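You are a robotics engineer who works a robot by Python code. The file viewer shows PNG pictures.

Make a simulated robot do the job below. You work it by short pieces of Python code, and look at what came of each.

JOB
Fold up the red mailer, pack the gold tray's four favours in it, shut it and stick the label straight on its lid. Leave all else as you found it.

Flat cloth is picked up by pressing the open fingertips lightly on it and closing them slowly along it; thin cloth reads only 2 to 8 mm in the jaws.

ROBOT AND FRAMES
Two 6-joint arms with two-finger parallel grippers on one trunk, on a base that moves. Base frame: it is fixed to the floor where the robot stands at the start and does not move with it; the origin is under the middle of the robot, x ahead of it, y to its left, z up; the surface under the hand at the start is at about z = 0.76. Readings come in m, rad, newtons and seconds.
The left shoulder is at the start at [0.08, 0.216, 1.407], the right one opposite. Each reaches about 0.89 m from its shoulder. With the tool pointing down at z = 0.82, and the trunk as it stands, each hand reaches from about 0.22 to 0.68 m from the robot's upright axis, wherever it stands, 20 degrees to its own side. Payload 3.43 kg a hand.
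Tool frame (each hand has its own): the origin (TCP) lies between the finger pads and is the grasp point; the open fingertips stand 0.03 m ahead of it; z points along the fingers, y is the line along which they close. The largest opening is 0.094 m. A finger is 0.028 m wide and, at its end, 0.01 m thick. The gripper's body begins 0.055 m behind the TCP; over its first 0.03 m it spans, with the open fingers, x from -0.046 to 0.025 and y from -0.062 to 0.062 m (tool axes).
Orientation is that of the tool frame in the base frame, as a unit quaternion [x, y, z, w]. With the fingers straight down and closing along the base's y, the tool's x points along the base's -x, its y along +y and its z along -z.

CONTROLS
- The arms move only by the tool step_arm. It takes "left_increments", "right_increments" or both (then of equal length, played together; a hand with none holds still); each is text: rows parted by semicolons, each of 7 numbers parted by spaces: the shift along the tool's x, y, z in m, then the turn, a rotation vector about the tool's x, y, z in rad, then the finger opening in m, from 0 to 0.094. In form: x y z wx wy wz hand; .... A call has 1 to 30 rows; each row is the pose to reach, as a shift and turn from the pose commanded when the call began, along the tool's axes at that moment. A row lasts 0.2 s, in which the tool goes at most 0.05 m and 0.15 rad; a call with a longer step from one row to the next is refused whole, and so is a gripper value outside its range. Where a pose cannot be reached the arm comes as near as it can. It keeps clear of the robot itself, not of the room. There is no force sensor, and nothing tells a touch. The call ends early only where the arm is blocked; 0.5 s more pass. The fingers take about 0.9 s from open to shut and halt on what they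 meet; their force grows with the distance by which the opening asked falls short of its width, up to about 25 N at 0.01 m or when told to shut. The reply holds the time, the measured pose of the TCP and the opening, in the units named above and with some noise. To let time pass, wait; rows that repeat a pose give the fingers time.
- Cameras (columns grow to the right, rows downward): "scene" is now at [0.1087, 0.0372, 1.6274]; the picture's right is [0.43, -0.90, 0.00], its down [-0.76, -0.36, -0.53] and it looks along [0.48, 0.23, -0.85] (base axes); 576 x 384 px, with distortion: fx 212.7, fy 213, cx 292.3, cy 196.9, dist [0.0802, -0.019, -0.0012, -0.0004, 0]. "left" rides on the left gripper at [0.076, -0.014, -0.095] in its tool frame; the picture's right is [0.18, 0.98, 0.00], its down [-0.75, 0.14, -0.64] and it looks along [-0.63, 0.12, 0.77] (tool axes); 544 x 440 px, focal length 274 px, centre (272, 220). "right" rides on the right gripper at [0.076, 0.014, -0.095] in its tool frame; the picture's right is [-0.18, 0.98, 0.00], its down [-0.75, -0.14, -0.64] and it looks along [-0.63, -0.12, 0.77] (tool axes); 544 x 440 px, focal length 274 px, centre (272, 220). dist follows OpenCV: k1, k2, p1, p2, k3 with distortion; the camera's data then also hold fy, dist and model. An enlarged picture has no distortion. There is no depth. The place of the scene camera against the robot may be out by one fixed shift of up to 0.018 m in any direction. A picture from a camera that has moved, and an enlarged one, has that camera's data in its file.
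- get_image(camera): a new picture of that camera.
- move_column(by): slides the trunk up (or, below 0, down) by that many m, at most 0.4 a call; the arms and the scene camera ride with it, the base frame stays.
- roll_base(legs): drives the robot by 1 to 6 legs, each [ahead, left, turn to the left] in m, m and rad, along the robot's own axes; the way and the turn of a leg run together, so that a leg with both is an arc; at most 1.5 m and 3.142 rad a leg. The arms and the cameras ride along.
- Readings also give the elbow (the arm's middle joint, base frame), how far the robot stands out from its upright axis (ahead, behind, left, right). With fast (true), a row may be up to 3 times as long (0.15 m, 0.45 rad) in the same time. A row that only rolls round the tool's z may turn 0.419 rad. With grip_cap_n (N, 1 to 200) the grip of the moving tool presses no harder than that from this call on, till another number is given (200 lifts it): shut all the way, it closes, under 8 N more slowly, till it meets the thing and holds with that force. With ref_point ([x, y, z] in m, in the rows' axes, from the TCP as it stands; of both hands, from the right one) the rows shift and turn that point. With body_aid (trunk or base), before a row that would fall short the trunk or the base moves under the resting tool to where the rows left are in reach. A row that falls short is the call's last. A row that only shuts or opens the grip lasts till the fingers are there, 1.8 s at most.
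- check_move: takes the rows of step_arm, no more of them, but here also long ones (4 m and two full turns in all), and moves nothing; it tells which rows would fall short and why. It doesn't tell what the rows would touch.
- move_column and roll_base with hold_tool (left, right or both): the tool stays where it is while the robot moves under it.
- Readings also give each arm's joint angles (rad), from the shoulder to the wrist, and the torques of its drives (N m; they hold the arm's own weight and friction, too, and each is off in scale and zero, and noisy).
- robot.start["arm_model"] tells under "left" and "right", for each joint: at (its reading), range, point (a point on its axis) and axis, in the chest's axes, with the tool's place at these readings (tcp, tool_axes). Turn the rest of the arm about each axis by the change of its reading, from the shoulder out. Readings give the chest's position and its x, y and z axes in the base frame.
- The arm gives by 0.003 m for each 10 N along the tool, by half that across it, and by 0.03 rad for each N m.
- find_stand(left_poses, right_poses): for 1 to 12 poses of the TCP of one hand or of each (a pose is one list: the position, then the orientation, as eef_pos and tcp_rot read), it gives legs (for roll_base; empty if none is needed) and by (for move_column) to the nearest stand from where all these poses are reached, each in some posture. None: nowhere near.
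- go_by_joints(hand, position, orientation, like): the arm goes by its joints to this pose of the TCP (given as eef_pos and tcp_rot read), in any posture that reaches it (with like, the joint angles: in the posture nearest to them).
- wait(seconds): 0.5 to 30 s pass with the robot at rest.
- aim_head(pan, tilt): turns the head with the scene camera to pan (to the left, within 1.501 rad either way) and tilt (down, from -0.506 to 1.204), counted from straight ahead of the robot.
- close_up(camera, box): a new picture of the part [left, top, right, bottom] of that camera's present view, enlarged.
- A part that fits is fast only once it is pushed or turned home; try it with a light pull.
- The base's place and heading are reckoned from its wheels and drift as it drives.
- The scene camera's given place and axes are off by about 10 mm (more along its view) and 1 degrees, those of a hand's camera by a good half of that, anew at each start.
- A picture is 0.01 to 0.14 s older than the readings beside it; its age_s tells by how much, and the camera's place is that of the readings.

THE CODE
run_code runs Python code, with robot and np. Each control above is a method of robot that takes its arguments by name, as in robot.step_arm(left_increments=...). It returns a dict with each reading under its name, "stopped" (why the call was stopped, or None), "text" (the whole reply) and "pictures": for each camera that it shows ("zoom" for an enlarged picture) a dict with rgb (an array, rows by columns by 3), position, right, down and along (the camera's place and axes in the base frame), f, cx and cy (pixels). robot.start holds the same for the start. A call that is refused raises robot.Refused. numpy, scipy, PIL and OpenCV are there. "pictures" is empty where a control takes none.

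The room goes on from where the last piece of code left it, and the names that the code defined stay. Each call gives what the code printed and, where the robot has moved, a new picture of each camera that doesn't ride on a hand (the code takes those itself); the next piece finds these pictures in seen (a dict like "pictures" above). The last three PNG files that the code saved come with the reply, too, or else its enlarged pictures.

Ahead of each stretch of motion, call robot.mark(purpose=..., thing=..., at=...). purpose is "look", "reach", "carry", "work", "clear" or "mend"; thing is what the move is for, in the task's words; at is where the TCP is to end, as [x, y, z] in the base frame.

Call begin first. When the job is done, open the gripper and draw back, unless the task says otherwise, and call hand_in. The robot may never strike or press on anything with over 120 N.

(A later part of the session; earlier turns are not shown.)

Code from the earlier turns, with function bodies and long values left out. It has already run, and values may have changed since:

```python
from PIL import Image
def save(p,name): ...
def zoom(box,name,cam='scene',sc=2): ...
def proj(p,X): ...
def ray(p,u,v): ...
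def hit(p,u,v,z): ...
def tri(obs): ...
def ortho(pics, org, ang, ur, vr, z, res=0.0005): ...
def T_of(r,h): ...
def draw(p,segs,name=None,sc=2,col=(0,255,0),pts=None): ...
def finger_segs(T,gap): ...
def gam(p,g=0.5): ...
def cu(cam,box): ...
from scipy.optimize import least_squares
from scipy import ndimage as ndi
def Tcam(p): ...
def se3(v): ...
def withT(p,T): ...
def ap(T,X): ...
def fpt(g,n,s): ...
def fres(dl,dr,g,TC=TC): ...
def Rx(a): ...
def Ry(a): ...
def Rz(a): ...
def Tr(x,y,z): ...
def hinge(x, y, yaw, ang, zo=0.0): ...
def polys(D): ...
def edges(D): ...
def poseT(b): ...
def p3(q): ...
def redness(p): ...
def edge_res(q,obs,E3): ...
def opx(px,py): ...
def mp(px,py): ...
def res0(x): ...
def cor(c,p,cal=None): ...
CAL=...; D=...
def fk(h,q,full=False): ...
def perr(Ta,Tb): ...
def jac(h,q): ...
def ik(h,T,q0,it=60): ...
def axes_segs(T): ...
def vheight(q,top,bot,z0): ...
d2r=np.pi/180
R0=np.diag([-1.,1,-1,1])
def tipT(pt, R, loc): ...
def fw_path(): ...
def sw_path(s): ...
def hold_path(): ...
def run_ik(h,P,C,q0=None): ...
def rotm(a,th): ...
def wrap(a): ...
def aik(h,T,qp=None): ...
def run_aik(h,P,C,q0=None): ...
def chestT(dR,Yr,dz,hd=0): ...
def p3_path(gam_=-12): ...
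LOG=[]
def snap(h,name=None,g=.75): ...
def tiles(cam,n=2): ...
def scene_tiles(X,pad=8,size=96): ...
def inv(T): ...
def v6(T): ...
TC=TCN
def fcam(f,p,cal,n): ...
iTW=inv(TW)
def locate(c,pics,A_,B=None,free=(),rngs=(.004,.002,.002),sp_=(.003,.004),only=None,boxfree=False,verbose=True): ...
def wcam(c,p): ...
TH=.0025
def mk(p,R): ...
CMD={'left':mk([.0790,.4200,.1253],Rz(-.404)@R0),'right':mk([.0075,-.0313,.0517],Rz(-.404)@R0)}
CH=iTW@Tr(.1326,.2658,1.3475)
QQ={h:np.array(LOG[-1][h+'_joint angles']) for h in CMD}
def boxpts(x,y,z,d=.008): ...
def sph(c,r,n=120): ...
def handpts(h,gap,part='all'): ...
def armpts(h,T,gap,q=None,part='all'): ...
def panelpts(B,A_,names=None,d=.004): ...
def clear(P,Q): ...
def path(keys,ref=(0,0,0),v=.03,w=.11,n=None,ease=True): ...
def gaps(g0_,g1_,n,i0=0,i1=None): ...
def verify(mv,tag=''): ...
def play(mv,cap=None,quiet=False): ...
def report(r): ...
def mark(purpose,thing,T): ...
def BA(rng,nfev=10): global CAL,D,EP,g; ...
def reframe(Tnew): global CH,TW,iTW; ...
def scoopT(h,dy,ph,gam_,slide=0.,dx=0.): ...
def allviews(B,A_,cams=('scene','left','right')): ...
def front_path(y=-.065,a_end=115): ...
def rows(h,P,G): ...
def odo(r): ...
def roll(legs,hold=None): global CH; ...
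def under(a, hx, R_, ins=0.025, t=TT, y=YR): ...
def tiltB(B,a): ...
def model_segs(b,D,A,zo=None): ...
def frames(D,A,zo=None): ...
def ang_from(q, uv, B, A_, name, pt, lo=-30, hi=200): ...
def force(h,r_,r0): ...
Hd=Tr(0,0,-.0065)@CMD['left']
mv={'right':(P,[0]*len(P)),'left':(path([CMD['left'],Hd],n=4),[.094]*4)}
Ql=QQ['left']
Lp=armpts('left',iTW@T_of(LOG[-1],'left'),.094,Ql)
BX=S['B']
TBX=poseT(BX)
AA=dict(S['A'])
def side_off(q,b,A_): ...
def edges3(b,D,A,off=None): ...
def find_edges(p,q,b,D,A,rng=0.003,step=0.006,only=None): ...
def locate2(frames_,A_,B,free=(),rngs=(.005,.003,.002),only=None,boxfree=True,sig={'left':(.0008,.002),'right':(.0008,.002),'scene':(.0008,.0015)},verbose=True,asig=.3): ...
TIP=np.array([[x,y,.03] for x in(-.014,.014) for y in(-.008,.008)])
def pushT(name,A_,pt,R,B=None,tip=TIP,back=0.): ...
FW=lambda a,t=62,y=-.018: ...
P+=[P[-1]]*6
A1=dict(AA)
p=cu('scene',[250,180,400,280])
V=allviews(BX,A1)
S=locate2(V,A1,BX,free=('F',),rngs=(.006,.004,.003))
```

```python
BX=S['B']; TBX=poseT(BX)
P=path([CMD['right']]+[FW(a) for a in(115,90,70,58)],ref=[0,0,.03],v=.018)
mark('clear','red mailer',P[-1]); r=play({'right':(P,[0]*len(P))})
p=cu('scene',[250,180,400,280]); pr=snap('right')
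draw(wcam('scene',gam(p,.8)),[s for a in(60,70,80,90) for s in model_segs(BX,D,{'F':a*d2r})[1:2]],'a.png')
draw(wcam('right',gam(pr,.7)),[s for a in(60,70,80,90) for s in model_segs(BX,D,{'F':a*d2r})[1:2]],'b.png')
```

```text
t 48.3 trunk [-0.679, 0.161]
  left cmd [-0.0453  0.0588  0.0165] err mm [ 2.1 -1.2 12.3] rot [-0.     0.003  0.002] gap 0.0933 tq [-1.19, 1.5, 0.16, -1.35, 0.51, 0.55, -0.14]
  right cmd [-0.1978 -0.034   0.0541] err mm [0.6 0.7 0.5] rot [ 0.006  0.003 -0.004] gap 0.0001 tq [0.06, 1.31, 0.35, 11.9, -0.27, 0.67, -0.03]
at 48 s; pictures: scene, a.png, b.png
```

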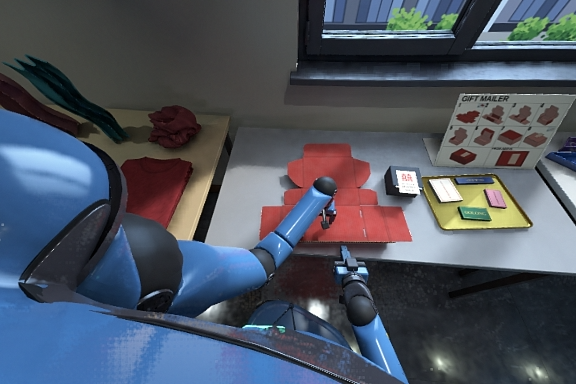

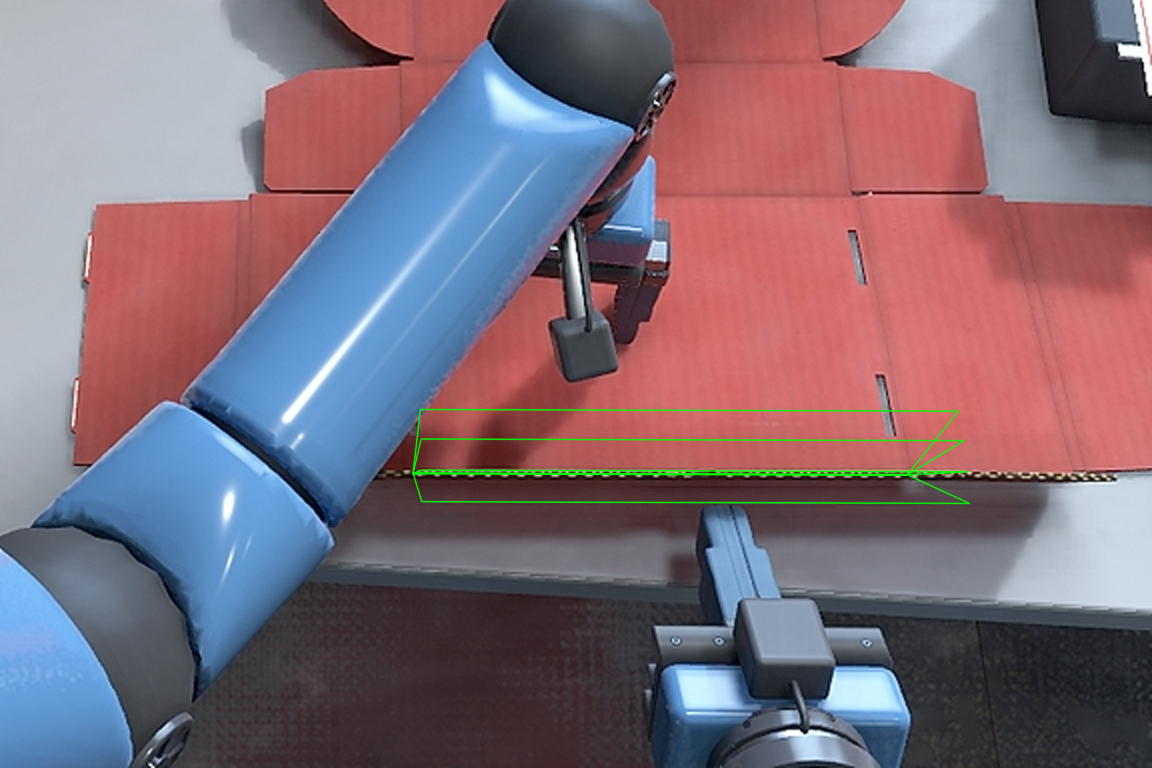

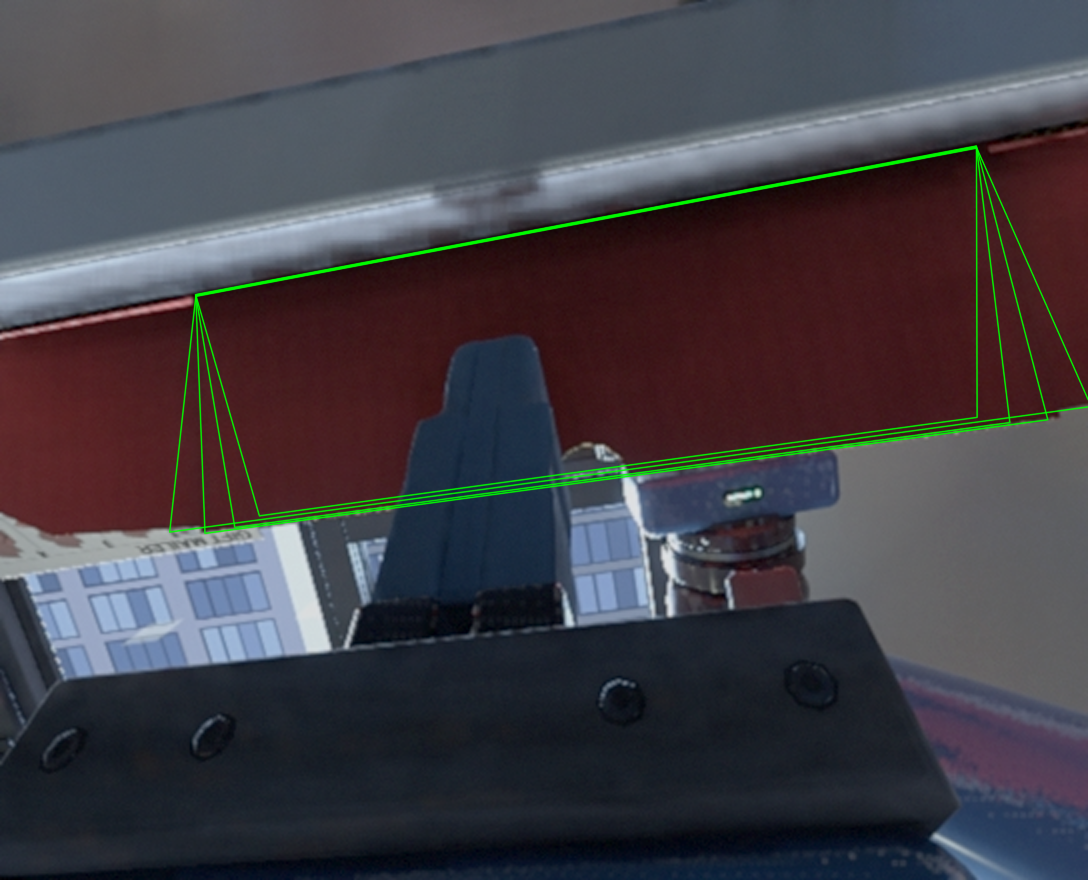

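```python
AA['F']=69.5*d2r
def dirR(d,xh):
    z=np.array(d,float); z/=np.linalg.norm(z); x=np.array(xh,float); x-=z*(x@z); x/=np.linalg.norm(x); R=np.eye(4); R[:3,:3]=np.stack([x,np.cross(z,x),z],1); return R
FT=np.vstack([boxpts((-.014,.014),(-.009,.009),(.022,.03),.004)])
def back_keys(B):
    K=[]; info=[]
    # w, lid crease, radius of the tip from the back crease, tip Y, slope down, yaw away from the robot, roll
    for w,lc,rad,y,sl,yw in((13,0,.18,.20,20,14),(15,0,.18,.15,20,14),(24,5,.17,.125,15,10),(42,9,.14,.12,12,4),(60,5,.10,.119,12,0),(80,0,.07,.118,13,-3),(100,0,.068,.118,13,-4),(120,-7,.068,.116,18,-3),(140,-27,.066,.11,25,0),(162,-48,.064,.105,32,4)):
        A_={'B':w*d2r,'LID':lc*d2r}; d=[np.sin(yw*d2r),-np.cos(yw*d2r)*np.cos(sl*d2r),-np.sin(sl*d2r)*np.cos(yw*d2r)]
        R=dirR(d,[-1,0,0])
        K.append(pushT('B',A_,(rad,y),R,B,FT,back=.002 if w<14 else 0) if rad<D['h'] else pushT('LID',A_,(rad-D['h'],y),R,B,FT,back=.002 if w<14 else 0)); info.append(A_)
    return K,info
print(v6(CH))
for bx in(-.05,-.075,-.10):
    for dz in(0,-.04,-.08,-.12):
        B=np.array([bx,0,0,.02]); K,info=back_keys(B); C=Tr(0,0,dz)@CH
        Q,M=run_aik('left',K,C); Hh=poseT(B)@tipT([-.045,-.03,0],Ry(-22*d2r)@R0,[0,0,.03]); Q2,M2=run_aik('right',[Hh],C)
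        print(bx,dz,np.round(M.min(1),2),'holder',M2.min().round(2))
B=np.array([-.1,0,0,.02]); K,info=back_keys(B)
for T,A_ in zip(K,info):
    A2=dict(A_,F=83*d2r); pp=panelpts(B,A2); hb=armpts('left',T,0,part='b'); hf=armpts('left',T,0,part='f')
    print(round(A_['B']/d2r),{n:round(clear(hb,pp[n]),3) for n in('DL','EBL','EFL')},{n:round(clear(hf,pp[n]),3) for n in('DL','EBL')},'z',round(min(hb[:,2].min(),hf[:,2].min()),3))
```

```text
[-0.5607  0.1267  0.5839  0.      0.     -0.3725]
-0.05 0 [-0.63 -0.52 -0.42 -0.11  0.45  0.41  0.37  0.39  0.47  0.58] holder 0.73
-0.05 -0.04 [-0.38 -0.27 -0.17  0.5   0.41  0.36  0.33  0.34  0.41  0.51] holder 0.6
-0.05 -0.08 [-0.15 -0.03  0.45  0.46  0.38  0.33  0.3   0.3   0.36  0.44] holder 0.48
-0.05 -0.12 [0.48 0.65 0.57 0.43 0.35 0.29 0.27 0.27 0.31 0.38] holder 0.36
-0.075 0 [-0.45 -0.33 -0.23  0.49  0.43  0.39  0.35  0.38  0.46  0.57] holder 0.71
-0.075 -0.04 [-0.19 -0.08  0.35  0.47  0.39  0.35  0.32  0.33  0.4   0.51] holder 0.59
-0.075 -0.08 [0.43 0.63 0.58 0.44 0.36 0.31 0.28 0.29 0.35 0.44] holder 0.46
-0.075 -0.12 [0.55 0.61 0.55 0.41 0.33 0.28 0.26 0.26 0.3  0.37] holder 0.34
-0.1 0 [-0.27 -0.15 -0.04  0.49  0.41  0.37  0.34  0.36  0.45  0.57] holder 0.7
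-0.1 -0.04 [-0.    0.55  0.6   0.45  0.38  0.33  0.3   0.32  0.39  0.5 ] holder 0.58
-0.1 -0.08 [0.56 0.63 0.56 0.42 0.35 0.3  0.27 0.28 0.34 0.44] holder 0.45
-0.1 -0.12 [0.51 0.58 0.53 0.4  0.32 0.27 0.24 0.25 0.29 0.37] holder 0.33
13 {'DL': 0.083, 'EBL': 0.095, 'EFL': 0.236} {'DL': 0.007, 'EBL': 0.1} z 0.006
15 {'DL': 0.037, 'EBL': 0.064, 'EFL': 0.222} {'DL': 0.001, 'EBL': 0.089} z 0.014
24 {'DL': 0.016, 'EBL': 0.069, 'EFL': 0.214} {'DL': 0.001, 'EBL': 0.08} z 0.038
42 {'DL': 0.005, 'EBL': 0.04, 'EFL': 0.183} {'DL': 0.0, 'EBL': 0.047} z 0.059
60 {'DL': 0.002, 'EBL': 0.011, 'EFL': 0.145} {'DL': 0.001, 'EBL': 0.011} z 0.049
80 {'DL': 0.008, 'EBL': 0.002, 'EFL': 0.116} {'DL': 0.002, 'EBL': 0.001} z 0.035
100 {'DL': 0.011, 'EBL': 0.004, 'EFL': 0.101} {'DL': 0.005, 'EBL': 0.002} z 0.042
120 {'DL': 0.023, 'EBL': 0.002, 'EFL': 0.083} {'DL': 0.01, 'EBL': 0.002} z 0.046
140 {'DL': 0.02, 'EBL': 0.004, 'EFL': 0.059} {'DL': 0.014, 'EBL': 0.002} z 0.041
162 {'DL': 0.009, 'EBL': 0.013, 'EFL': 0.031} {'DL': 0.015, 'EBL': 0.005} z 0.019
at 48 s; pictures: none, as the robot has not moved
```

```python
CMD['left']=Tr(.0015,-.001,0)@CMD['left']
HL=TBX@tipT([.036,.061,-.0115],Ry(-1*d2r)@R0,[0,0,.03])
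PL_=path([CMD['left'],Tr(.002,0,.018)@CMD['left'],Tr(-.002,0,.017)@HL,HL],v=.012)
FW=lambda a,t=62,y=-.022:pushT('F',{'F':a*d2r},(.064,-y),Ry(-t*d2r)@R0)
Pa=[CMD['right']]*(len(PL_)-2)
Pb=path([CMD['right']]+[FW(a,t) for a,t in((75,62),(100,62),(122,60),(144,54),(166,48))],ref=[0,0,.03],v=.018); Pb+=[Pb[-1]]*6
mv={'left':(PL_,[.094]*len(PL_)),'right':(Pa+Pb,[0]*len(Pa+Pb))}; verify(mv)
print(min(armpts('right',T,0,part='b')[:,2].min() for T in Pb[5:]))
mark('work','red mailer',Pb[-1]); r=play(mv)
A1=dict(AA); A1['F']=163*d2r
V=allviews(BX,A1,('scene','right')); S=locate2(V,A1,BX,free=('F',),rngs=(.006,.004,.003))
P=path([CMD['right']]+[FW(a,t) for a,t in((144,52),(120,52),(98,50),(74,46))],ref=[0,0,.03],v=.018)
mark('clear','red mailer',P[-1]); r=play({'right':(P,[0]*len(P))})
p=cu('scene',[250,180,400,280]); BX=S['B']; TBX=poseT(BX)
draw(S['scene'](gam(p,.8)),[s for a in(80,90,100) for s in model_segs(BX,D,{'F':a*d2r})[1:2]],'a.png')
```

```text
left rows 7 step [0.012  0.0706] margin 0.33 j4 row2 dq 0.06 zmin -0.0117
 right rows 21 step [0.0156 0.0599] margin 0.73 j2 row5 dq 0.08 zmin 0.0066
 arm-arm 0.006 row 13
0.030230256242670686
t 52.6 trunk [-0.679, 0.161]
  left cmd [-0.0195  0.059   0.0185] err mm [-1.2 -0.2 10.5] rot [ 0.     0.003 -0.   ] gap 0.0935 tq [-0.47, 4.81, -0.04, 0.12, 0.26, 0.69, -0.19]
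  right cmd [-0.0809 -0.029   0.0459] err mm [-0.5 -0.4  4.5] rot [ 0.002 -0.011 -0.002] gap 0.0001 tq [0.11, 6.34, 0.43, 5.77, 0.02, 0.12, -0.02]
n [474, 193] med 0.31 B [-0.0412 -0.0013  0.      0.0881] F 159.3(0.2) noise 0.0042
t 54.9 trunk [-0.679, 0.161]
  left cmd [-0.0195  0.059   0.0185] err mm [-1.  -0.2 10.4] rot [-0.001  0.007 -0.003] gap 0.0935 tq [-0.59, 4.59, 0.1, 0.74, 0.16, 1.17, -0.18]
  right cmd [-0.1797 -0.0366  0.0707] err mm [ 1.1 -1.   0.4] rot [ 0.003 -0.003 -0.004] gap 0.0001 tq [-0.56, 3.17, 0.19, 11.34, -0.35, 0.52, 0.05]
at 55 s; pictures: scene, a.png
```

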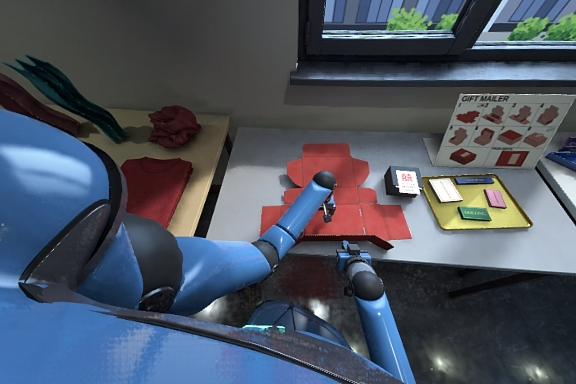

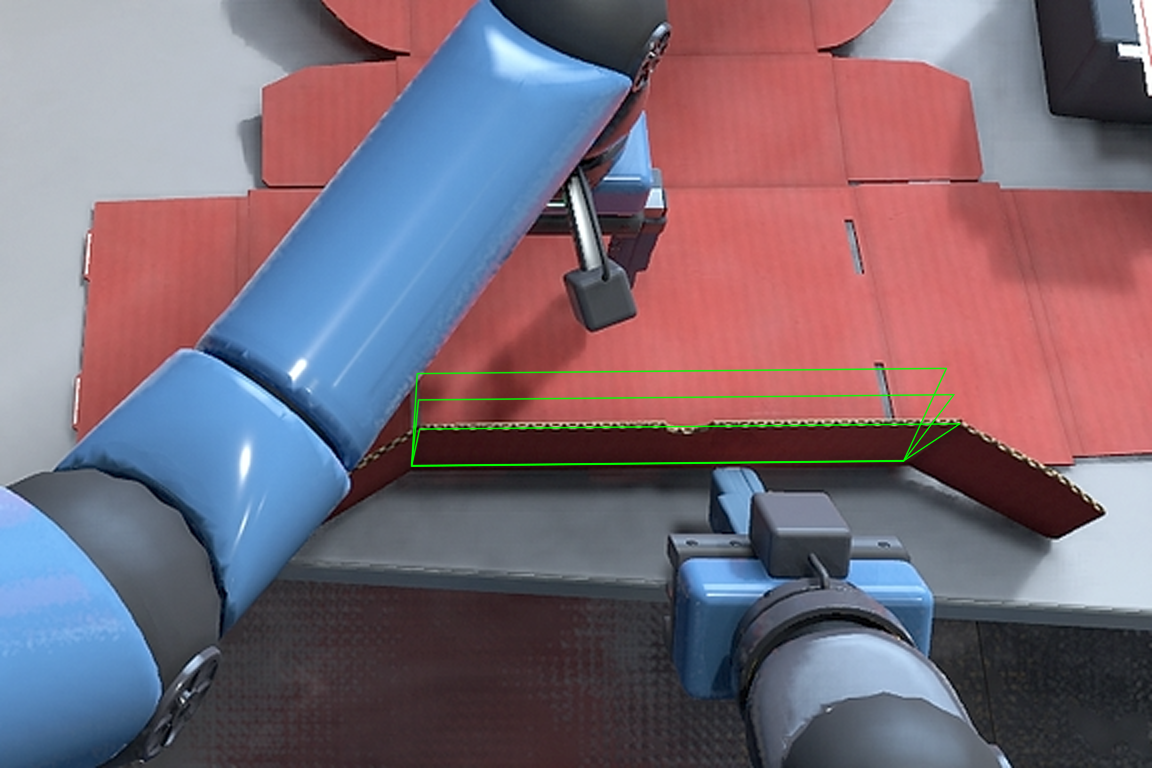

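```python
AA.update(F=82*d2r,EFR=-30*d2r,EFL=-30*d2r)
V=allviews(BX,AA); S=locate2(V,AA,BX,free=('F','EFR','EFL','B','LID'),rngs=(.008,.005,.003))
BX=S['B']; TBX=poseT(BX); AA=dict(S['A'])
for h in CMD: print(h,perr(CMD[h],S[h+'_tool']))
draw(S['scene'](gam(p,.8)),model_segs(BX,D,AA),'a.png'); draw(S['right'](gam(snap('right'),.6)),model_segs(BX,D,AA),'b.png')
```

```text
n [708, 40, 136] med 0.2 B [-0.0439 -0.0034  0.      0.0903] F 83.6(0.3) EFR -30.0(0.2) EFL -30.3(0.7) B 11.8(0.1) LID -1.3(0.2) noise 0.0011
left [-0.0003  0.0017  0.011  -0.002   0.0061 -0.0004]
right [-0.0008  0.0016  0.0008  0.0032  0.0023 -0.0002]
at 55 s; pictures: a.png, b.png
```

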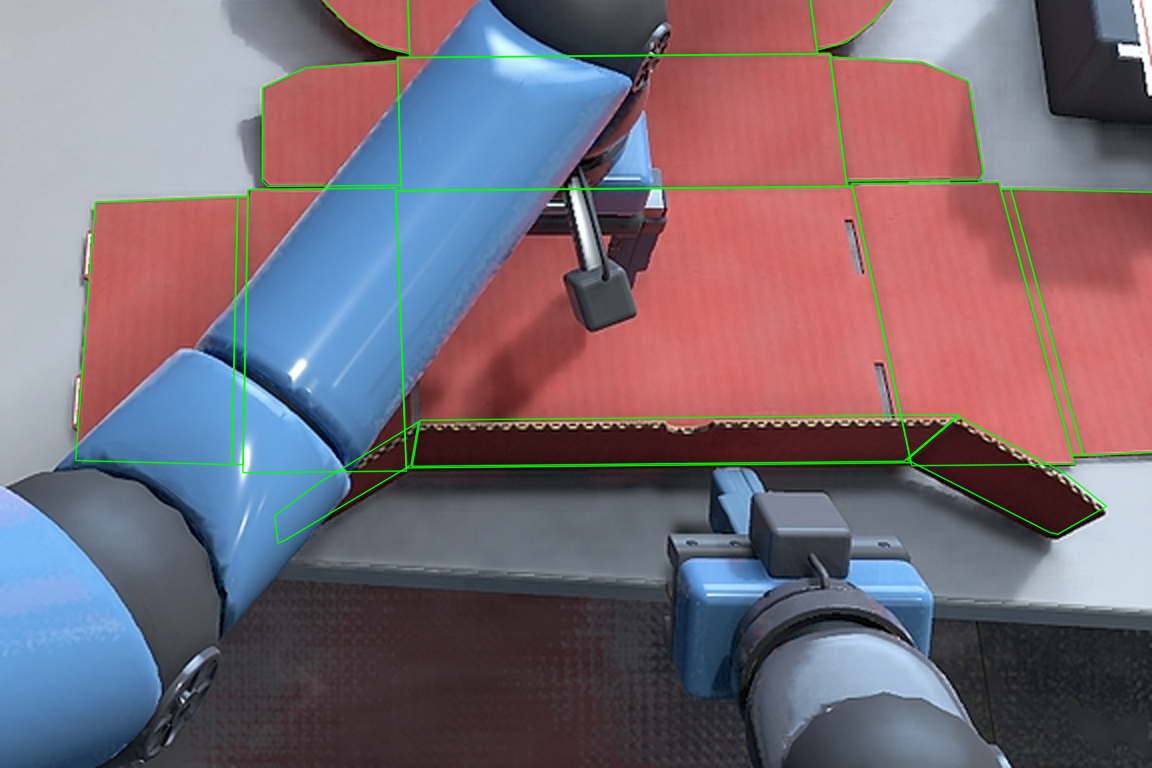

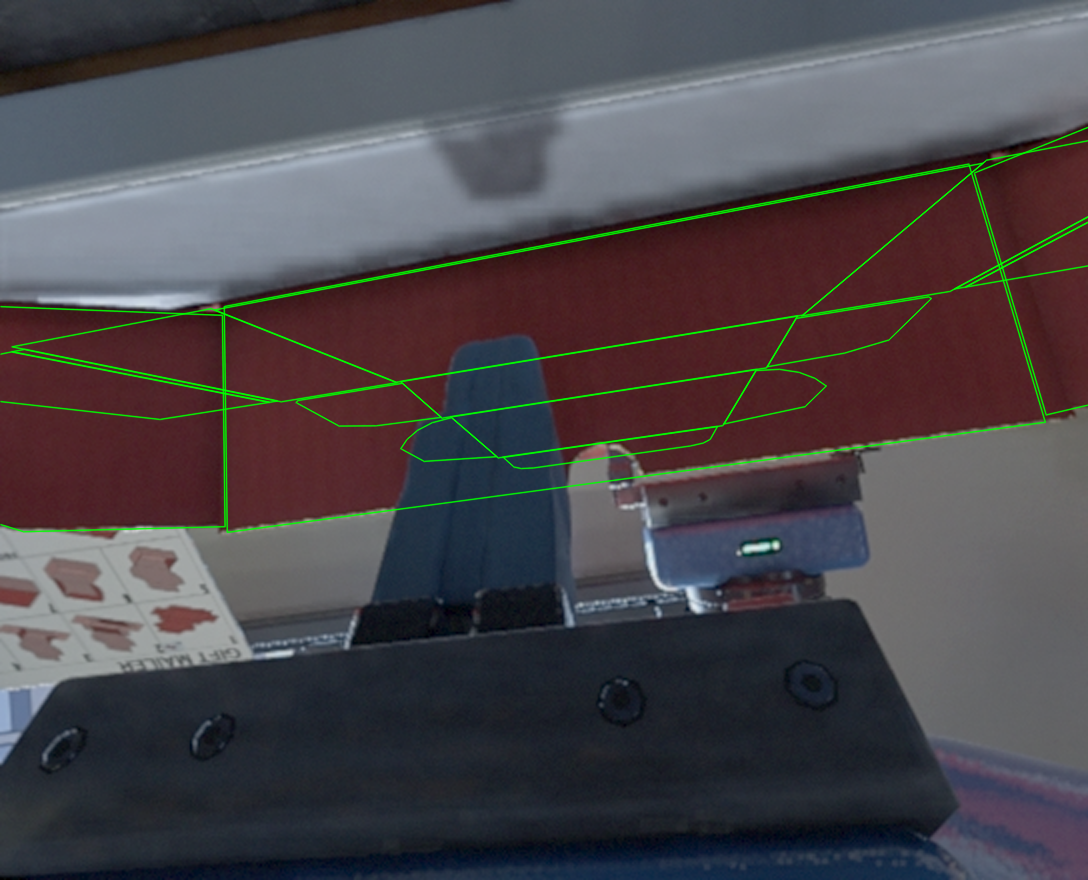

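```python
CMD['left']=Tr(-.0005,.001,-.0005)@CMD['left']; CMD['right']=Tr(0,.0005,.0005)@CMD['right']
def back_keys(B):
    K=[]; info=[]
    for w,lc,rad,y,sl,yw in((10.5,-1,.185,.205,20,14),(12,-1,.185,.155,20,14),(23,5,.17,.128,15,10),(42,9,.14,.123,11,4),(60,5,.10,.123,11,0),(80,0,.07,.12,13,-3),(100,0,.068,.119,14,-4),(118,-7,.068,.116,19,-4),(135,-25,.067,.112,27,-3),(151,-42,.066,.109,33,-2)):
        A_={'B':w*d2r,'LID':lc*d2r}; d=[np.sin(yw*d2r),-np.cos(yw*d2r)*np.cos(sl*d2r),-np.sin(sl*d2r)*np.cos(yw*d2r)]
        R=dirR(d,[-1,0,0])
        K.append(pushT('B',A_,(rad,y),R,B,FT) if rad<D['h'] else pushT('LID',A_,(rad-D['h'],y),R,B,FT)); info.append(A_)
    return K,info
KB,info=back_keys(BX); DZ=.12
HR=TBX@tipT([-.02-.013,-.02,-.0095],Ry(-22*d2r)@R0,[.014,0,.03])
Lpre=Tr(0,.012,.012)@KB[0]; Rpre=Tr(0,0,.025)@HR
KL=[CMD['left'],TBX@tipT([.04,.07,.04],Ry(-6*d2r)@R0,[0,0,.03]),TBX@tipT([.12,.15,.115],Rx(-28*d2r)@Ry(-20*d2r)@R0,[0,0,.03]),Tr(0,0,DZ)@Lpre]
PL_=path(KL,ref=[0,0,.03],v=.04,w=.125)
KR=[CMD['right'],TBX@tipT([-.115,-.035,.12],Ry(-40*d2r)@R0,[0,0,.03]),Tr(0,0,DZ)@Rpre]
PR_=[CMD['right']]*3+path(KR,ref=[0,0,.03],v=.025)
mv={'left':(PL_,gaps(.094,0,len(PL_),2,9)),'right':(PR_,gaps(0,.094,len(PR_),5,12))}; verify(mv)
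pp=panelpts(BX,AA); ppa=np.vstack(list(pp.values()))
print([round(clear(armpts('left',T,g_),ppa),3) for T,g_ in zip(*mv['left'])]); print([round(clear(armpts('right',T,g_),ppa),3) for T,g_ in zip(*mv['right'])])
print('holder vs front wall',[round(clear(armpts('right',Tr(0,0,z)@HR,.094),pp['F']),3) for z in(.009,.025,.05,.08)])
Q,M=run_aik('left',[Lpre]+KB,Tr(0,0,-DZ)@CH); print(M.min(1))
Hp=armpts('right',Tr(0,0,.0095)@HR,.094,run_aik('right',[HR],Tr(0,0,-DZ)@CH)[0][0])
for T,A_ in zip(KB,info):
    A2=dict(AA,**A_); pp=panelpts(BX,A2); hb=armpts('left',T,0,part='b'); hf=armpts('left',T,0,part='f')
    print(round(A_['B']/d2r),{n:round(clear(hb,pp[n]),3) for n in('DL','EBL','EFL')},'z',round(min(hb[:,2].min(),hf[:,2].min()),3),'holder-lid',round(clear(Hp,np.vstack([pp['LID'],pp['TK'],pp['B']])),3),'arms',round(clear(Hp,np.vstack([hb,hf])),3))
```

```text
left rows 15 step [0.0301 0.1361] margin 0.30 j4 row2 dq 0.27 zmin 0.0127
 right rows 13 step [0.0233 0.06  ] margin 0.33 j4 row12 dq 0.1 zmin 0.0403
 arm-arm 0.082 row 0
[0.014, 0.038, 0.054, 0.067, 0.079, 0.087, 0.093, 0.098, 0.105, 0.109, 0.109, 0.109, 0.109, 0.108, 0.106]
[0.018, 0.018, 0.018, 0.017, 0.024, 0.037, 0.046, 0.049, 0.048, 0.049, 0.056, 0.067, 0.08]
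holder vs front wall [0.013, 0.02, 0.039, 0.05]
[0.5762 0.6093 0.6795 0.6009 0.4654 0.3889 0.3416 0.3167 0.3044 0.3002 0.3074]
10 {'DL': 0.087, 'EBL': 0.097, 'EFL': 0.277} z -0.0 holder-lid 0.089 arms 0.29
12 {'DL': 0.04, 'EBL': 0.061, 'EFL': 0.253} z 0.004 holder-lid 0.089 arms 0.251
23 {'DL': 0.019, 'EBL': 0.069, 'EFL': 0.238} z 0.035 holder-lid 0.089 arms 0.239
42 {'DL': 0.008, 'EBL': 0.04, 'EFL': 0.209} z 0.058 holder-lid 0.089 arms 0.216
60 {'DL': 0.005, 'EBL': 0.012, 'EFL': 0.177} z 0.047 holder-lid 0.089 arms 0.171
80 {'DL': 0.01, 'EBL': 0.003, 'EFL': 0.15} z 0.035 holder-lid 0.089 arms 0.136
100 {'DL': 0.012, 'EBL': 0.004, 'EFL': 0.135} z 0.043 holder-lid 0.076 arms 0.118
118 {'DL': 0.023, 'EBL': 0.004, 'EFL': 0.118} z 0.048 holder-lid 0.037 arms 0.101
135 {'DL': 0.022, 'EBL': 0.008, 'EFL': 0.099} z 0.045 holder-lid 0.017 arms 0.084
151 {'DL': 0.009, 'EBL': 0.016, 'EFL': 0.081} z 0.031 holder-lid 0.001 arms 0.07
at 55 s; pictures: none, as the robot has not moved
```

```python
def back_keys(B):
    K=[]; info=[]
    for w,lc,rad,y,sl,yw in((10.8,-1,.19,.205,25,14),(12.5,-1,.19,.16,23,14),(24,5,.172,.13,16,10),(42,9,.14,.123,11,4),(60,5,.10,.123,11,0),(80,0,.07,.121,13,-3),(100,0,.068,.119,14,-4),(118,-7,.068,.116,19,-4),(135,-25,.067,.112,27,-3),(151,-42,.066,.109,33,-2)):
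        A_={'B':w*d2r,'LID':lc*d2r}; d=[np.sin(yw*d2r),-np.cos(yw*d2r)*np.cos(sl*d2r),-np.sin(sl*d2r)*np.cos(yw*d2r)]
        R=dirR(d,[-1,0,0])
        K.append(pushT('B',A_,(rad,y),R,B,FT) if rad<D['h'] else pushT('LID',A_,(rad-D['h'],y),R,B,FT)); info.append(A_)
    return K,info
KB,info=back_keys(BX); print([round(armpts('left',T,0)[:,2].min(),4) for T in KB[:3]])
Lpre=Tr(0,.010,.012)@KB[0]; KL[-1]=Tr(0,0,DZ)@Lpre
PL_=path(KL,ref=[0,0,.03],v=.04,w=.125)
mv={'left':(PL_,gaps(.094,0,len(PL_),2,9)),'right':(PR_,gaps(0,.094,len(PR_),5,12))}; verify(mv)
mark('reach','red mailer',Lpre); r=play(mv)
def column(by,hold=None):
    global CH
    kw=dict(by=by); t0=LOG[-1]['trunk travel left (down, up)'][1]
    if hold: kw['hold_tool']=hold
    r=robot.move_column(**kw); LOG.append(r); dz=t0-r['trunk travel left (down, up)'][1]; CH=Tr(0,0,dz)@CH
    for h in CMD:
        if not(hold in(h,'both')): CMD[h]=Tr(0,0,dz)@CMD[h]
        QQ[h]=np.array(r[h+'_joint angles'])
    if r['stopped']: print('STOPPED',r['stopped'])
    report(r); return r
r=column(-DZ)
V=allviews(BX,AA); S=locate2(V,AA,BX,free=('B','LID'),rngs=(.006,.004,.003))
for h in CMD: print(h,perr(CMD[h],S[h+'_tool']))
draw(S['left'](gam(snap('left'),.7)),model_segs(S['B'],D,S['A']),'a.png')
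```

```text
[np.float64(0.0089), np.float64(0.0114), np.float64(0.0404)]
 left rows 14 step [0.0304 0.1382] margin 0.30 j4 row2 dq 0.26 zmin 0.0130
 right rows 13 step [0.0233 0.06  ] margin 0.33 j4 row12 dq 0.1 zmin 0.0403
 arm-arm 0.083 row 0
t 58.9 trunk [-0.679, 0.161]
  left cmd [0.201  0.2596 0.1638] err mm [-0.9  0.4  1. ] rot [ 0.     0.001 -0.004] gap 0.0002 tq [-0.07, 18.73, 0.28, 6.85, 1.16, 0.0, -0.02]
  right cmd [-0.0732 -0.0262  0.1686] err mm [-0.6 -0.7 -2.3] rot [ 0.008  0.001 -0.003] gap 0.0935 tq [-0.13, 12.07, 0.13, 10.33, -0.01, 0.35, 0.02]
t 61.0 trunk [-0.559, 0.281]
  left cmd [0.201  0.2596 0.0438] err mm [-1.3  1.1 -0.1] rot [ 0.     0.001 -0.004] gap 0.0002 tq [0.03, 19.75, 0.01, 7.09, 1.25, 0.05, -0.04]
  right cmd [-0.0732 -0.0262  0.0486] err mm [-0.8 -1.4 -2.1] rot [ 0.008  0.001 -0.003] gap 0.0935 tq [0.13, 11.44, 0.48, 9.26, -0.02, 0.32, 0.0]
n [553, 0, 0] med 0.24 B [-0.0456 -0.0036  0.      0.092 ] B 4.2(0.1) LID -0.1(0.6) noise 0.0009
left [ 0.0002  0.0007  0.0015 -0.0002 -0.0015 -0.0063]
right [ 0.      0.0003 -0.0018  0.008   0.001  -0.0047]
at 61 s; pictures: scene, a.png
```

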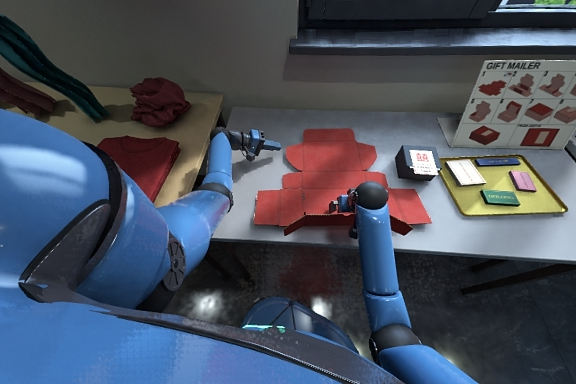

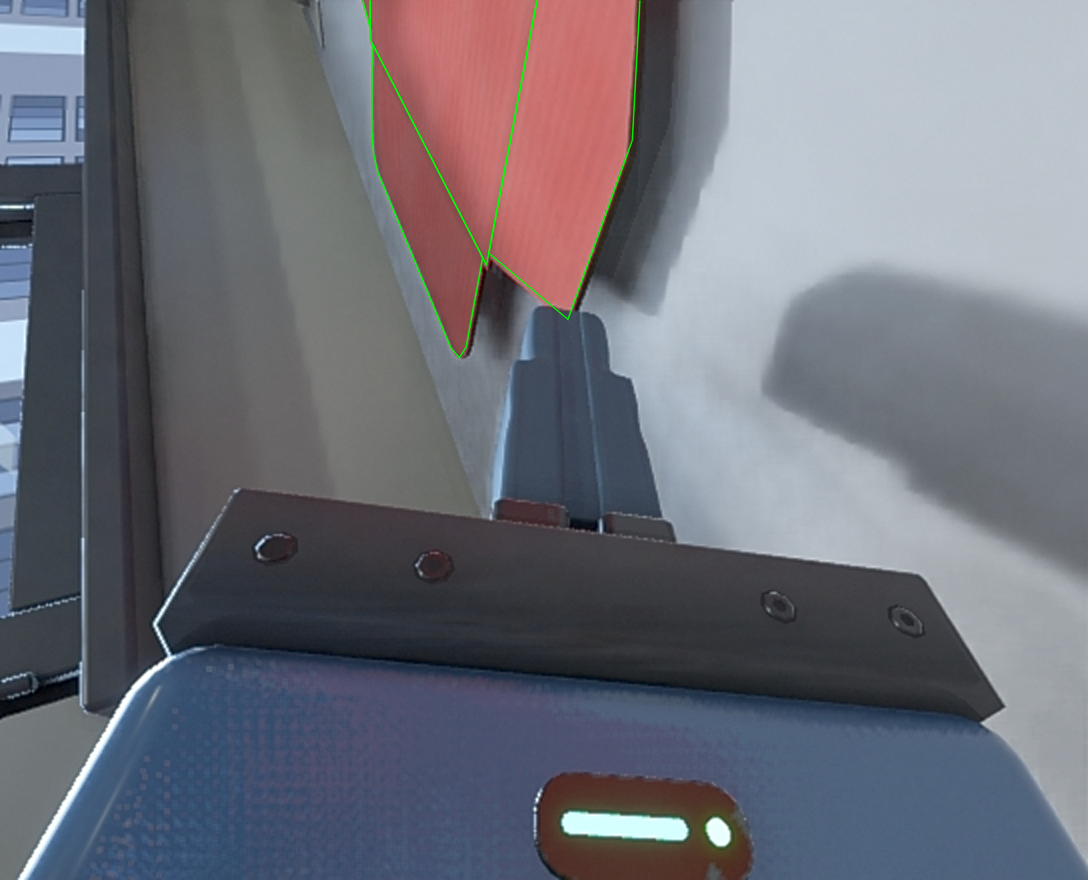

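```python
CMD['right']=mk(CMD['right'][:3,3]+[-.0005,-.0005,-.002],se3(np.r_[0,0,0,.007,.001,-.003])@CMD['right'])
HR=TBX@tipT([-.02-.013,-.02,-.009],Ry(-22*d2r)@R0,[.014,0,.03])
P=path([CMD['right'],HR],n=5)
mark('work','red mailer',HR); r=play({'right':(P,[.094]*5)})
V=allviews(BX,AA); S=locate2(V,AA,BX,free=('B','LID','F','EFL','EFR'),rngs=(.006,.004,.003))
for h in CMD: print(h,perr(CMD[h],S[h+'_tool']))
draw(S['left'](gam(snap('left'),.7)),model_segs(S['B'],D,S['A']),'a.png')
p=cu('scene',[230,115,440,255]); draw(S['scene'](gam(p,.8)),model_segs(S['B'],D,S['A']),'b.png')
```

```text
t 62.2 trunk [-0.559, 0.281]
  left cmd [0.201  0.2596 0.0438] err mm [-2.8  0.4  1.2] rot [ 0.    -0.001 -0.003] gap 0.0002 tq [0.06, 19.38, 0.36, 7.03, 1.16, 0.02, -0.05]
  right cmd [-0.0732 -0.0262  0.0241] err mm [ 1.3 -1.6  8.9] rot [-0.001 -0.006 -0.005] gap 0.0929 tq [-0.96, 4.85, 0.53, 2.3, 0.38, -0.11, 0.02]
n [1017, 182, 14] med 0.19 B [-0.0449 -0.0016  0.      0.0915] B 11.6(0.1) LID -1.1(0.1) F 83.7(0.2) EFL -30.2(0.1) EFR -30.2(0.2) noise 0.0003
left [-0.0016  0.0014  0.0015  0.0006 -0.0021 -0.0074]
right [ 0.0009 -0.0001  0.0094  0.0001 -0.0054 -0.0059]
at 62 s; pictures: scene, a.png, b.png
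```

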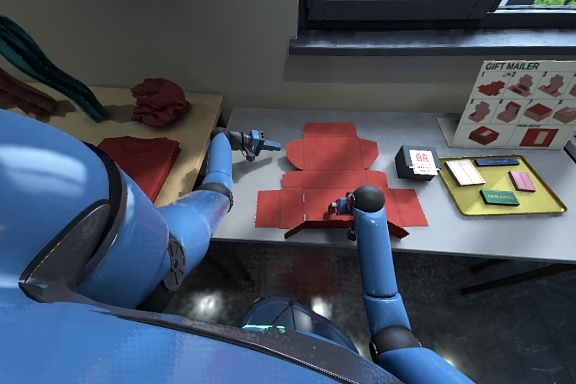

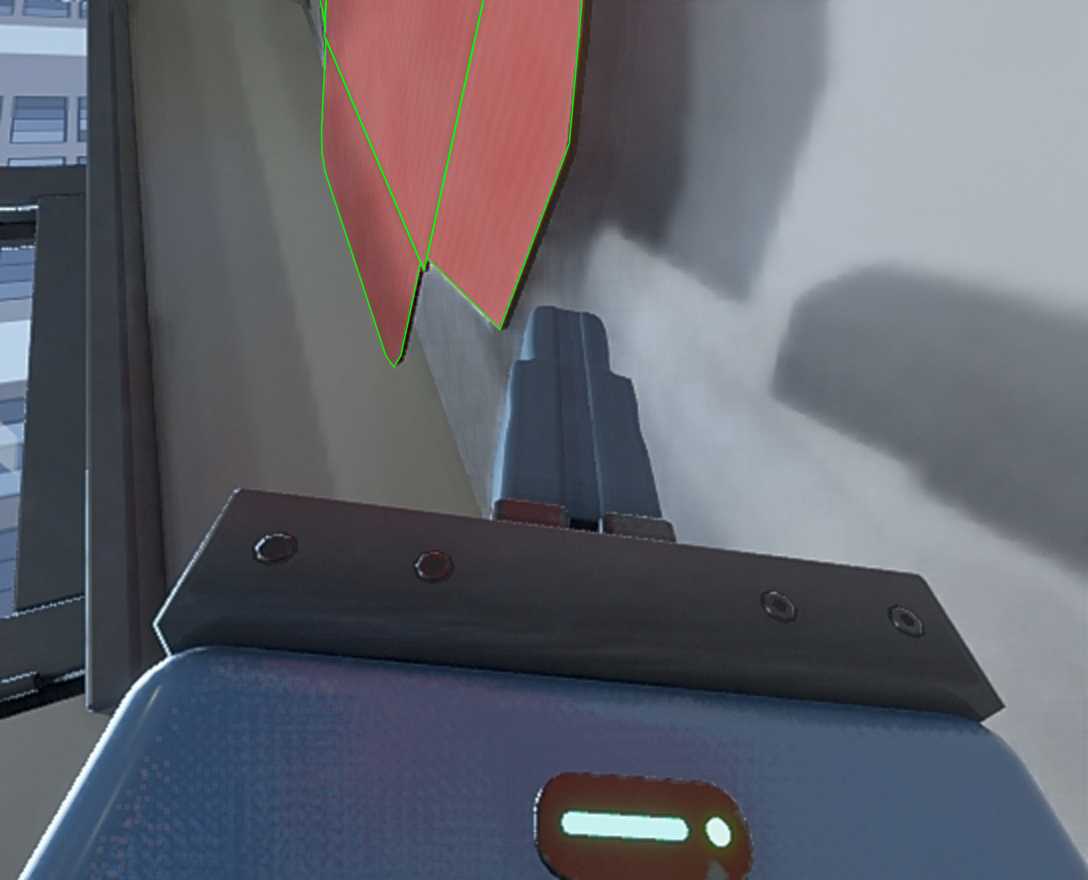

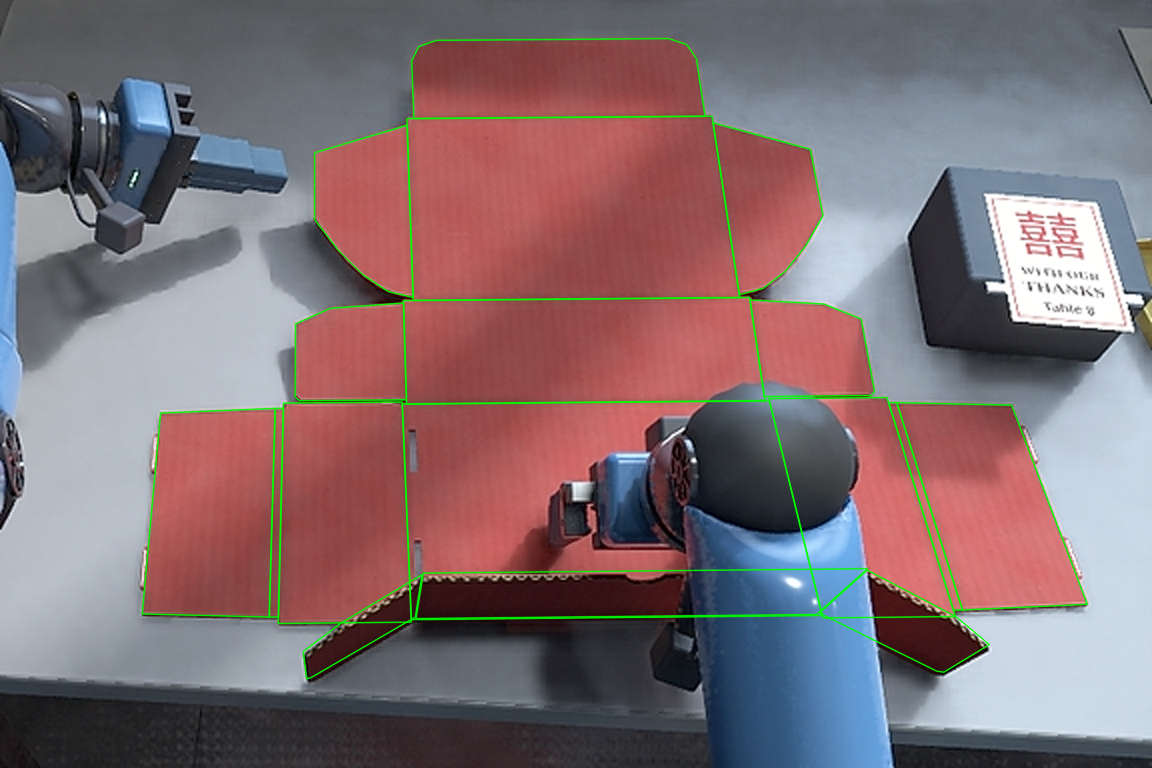

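```python
BX=S['B']; TBX=poseT(BX); AA=dict(S['A'])
CMD['left']=mk(CMD['left'][:3,3]+[-.0017,.001,.001],se3(np.r_[0,0,0,0,-.001,-.005])@CMD['left'])
KB,info=back_keys(BX)
P=path([CMD['left']]+KB[:6],ref=[0,0,.03],v=.02)
Hd=Tr(0,0,-.004)@CMD['right']
mv={'left':(P,[0]*len(P)),'right':(path([CMD['right'],Hd],n=3),[.094]*3)}; verify(mv)
mark('work','red mailer',P[-1]); r=play(mv)
A1=dict(AA,B=80*d2r,LID=0)
V=allviews(BX,A1); S=locate2(V,A1,BX,free=('B','LID','DL','EBL'),rngs=(.012,.008,.005,.003))
draw(S['left'](gam(snap('left'),.7)),model_segs(S['B'],D,S['A']),'a.png')
p=cu('scene',[215,90,455,250]); draw(S['scene'](gam(p,.8)),model_segs(S['B'],D,S['A']),'b.png')
```

```text
left rows 17 step [0.0185 0.0533] margin 0.34 j4 row16 dq 0.07 zmin 0.0090
 right rows 3 step [0.0015 0.    ] margin 0.40 j4 row0 dq 0.02 zmin -0.0130
 arm-arm 0.140 row 16
t 66.1 trunk [-0.559, 0.281]
  left cmd [0.0523 0.1545 0.0692] err mm [ 0.9  3.6 14.3] rot [-0.031 -0.009  0.011] gap 0.0002 tq [-3.18, -0.56, 0.49, -2.16, -5.08, -2.02, -0.4]
  right cmd [-0.0732 -0.0262  0.0201] err mm [-1.2 -0.8 11.8] rot [-0.001 -0.01  -0.013] gap 0.093 tq [-1.77, 3.16, 0.13, -0.43, 1.08, -0.33, -0.17]
n [706, 236, 22] med 0.34 B [-0.0485 -0.0087  0.      0.0192] B 81.6(0.1) LID 1.1(0.1) DL 9.9(0.1) EBL 5.6(0.1) noise 0.001
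at 66 s; pictures: scene, a.png, b.png
```

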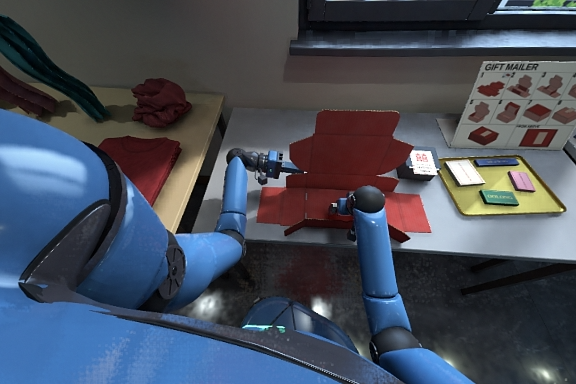

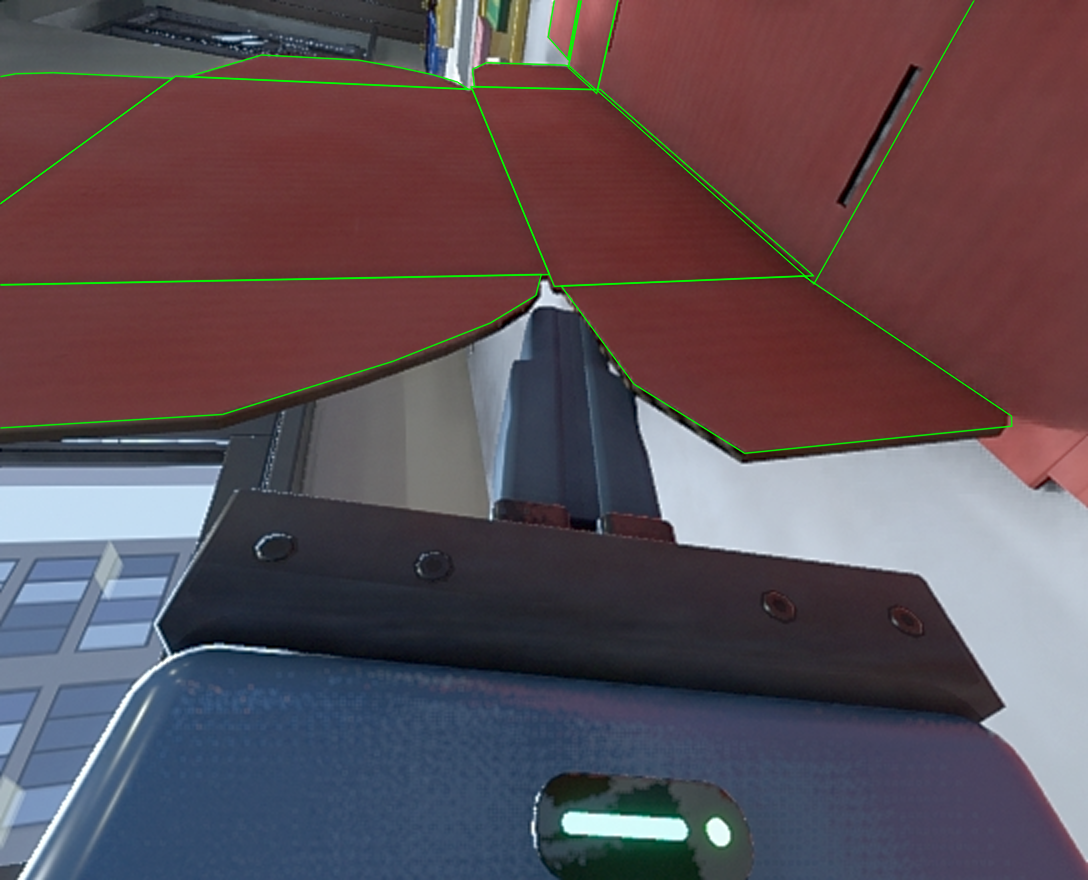

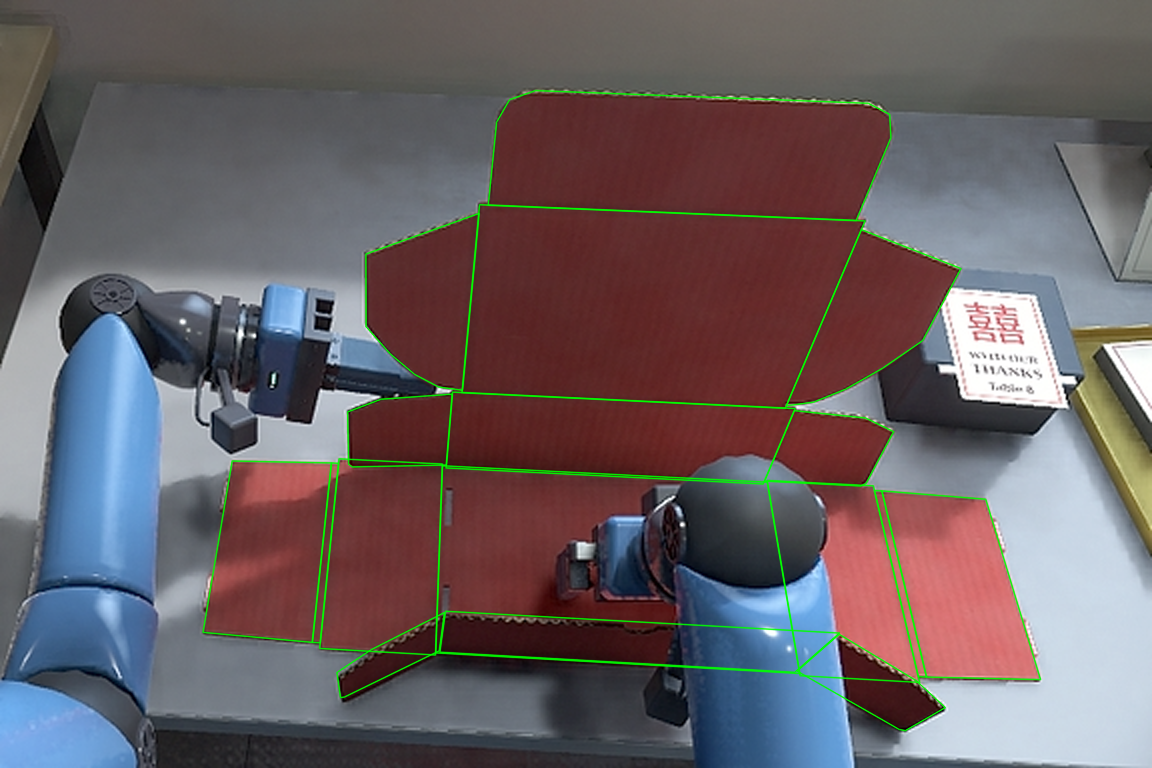

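```python
BX=S['B']; TBX=poseT(BX); A1=dict(S['A'])
Fw=TBX@frames(D,A1)['B']; Tl=S['left_tool']
for nm,T in(('vision',Tl),('reading',iTW@T_of(r,'left')),('cmd',CMD['left'])):
    print(nm); print(ap(inv(Fw)@T,[[.014,-.008,.03],[.014,.008,.03],[.014,.015,.012],[.014,.018,-.03],[-.014,.008,.03]]))
print(ap(inv(TBX)@S['right_tool'],[[0,.052,.03],[0,-.052,.03]]))
p=cu('left',[230,110,350,207]); draw(S['left'](gam(p,.55)),model_segs(BX,D,A1),'a.png')
p=cu('scene',[262,150,330,195]); draw(S['scene'](gam(p,.7)),model_segs(BX,D,A1),'b.png')
```

```text
vision
[[ 0.087   0.1339 -0.0001]
 [ 0.0715  0.1371 -0.0022]
 [ 0.0681  0.1561 -0.0021]
 [ 0.0732  0.1978 -0.0001]
 [ 0.0754  0.1379 -0.0299]]
reading
[[ 0.0873  0.1334  0.001 ]
 [ 0.0718  0.1365 -0.0011]
 [ 0.0684  0.1555 -0.001 ]
 [ 0.0733  0.1972  0.0011]
 [ 0.0757  0.1374 -0.0288]]
cmd
[[ 0.0722  0.1299  0.0001]
 [ 0.0567  0.1335 -0.0019]
 [ 0.0539  0.1526 -0.0018]
 [ 0.0602  0.1942 -0.0001]
 [ 0.0605  0.1341 -0.0296]]
[[-0.0176  0.0353  0.0051]
 [-0.0115 -0.0685  0.0052]]
at 66 s; pictures: a.png, b.png
```

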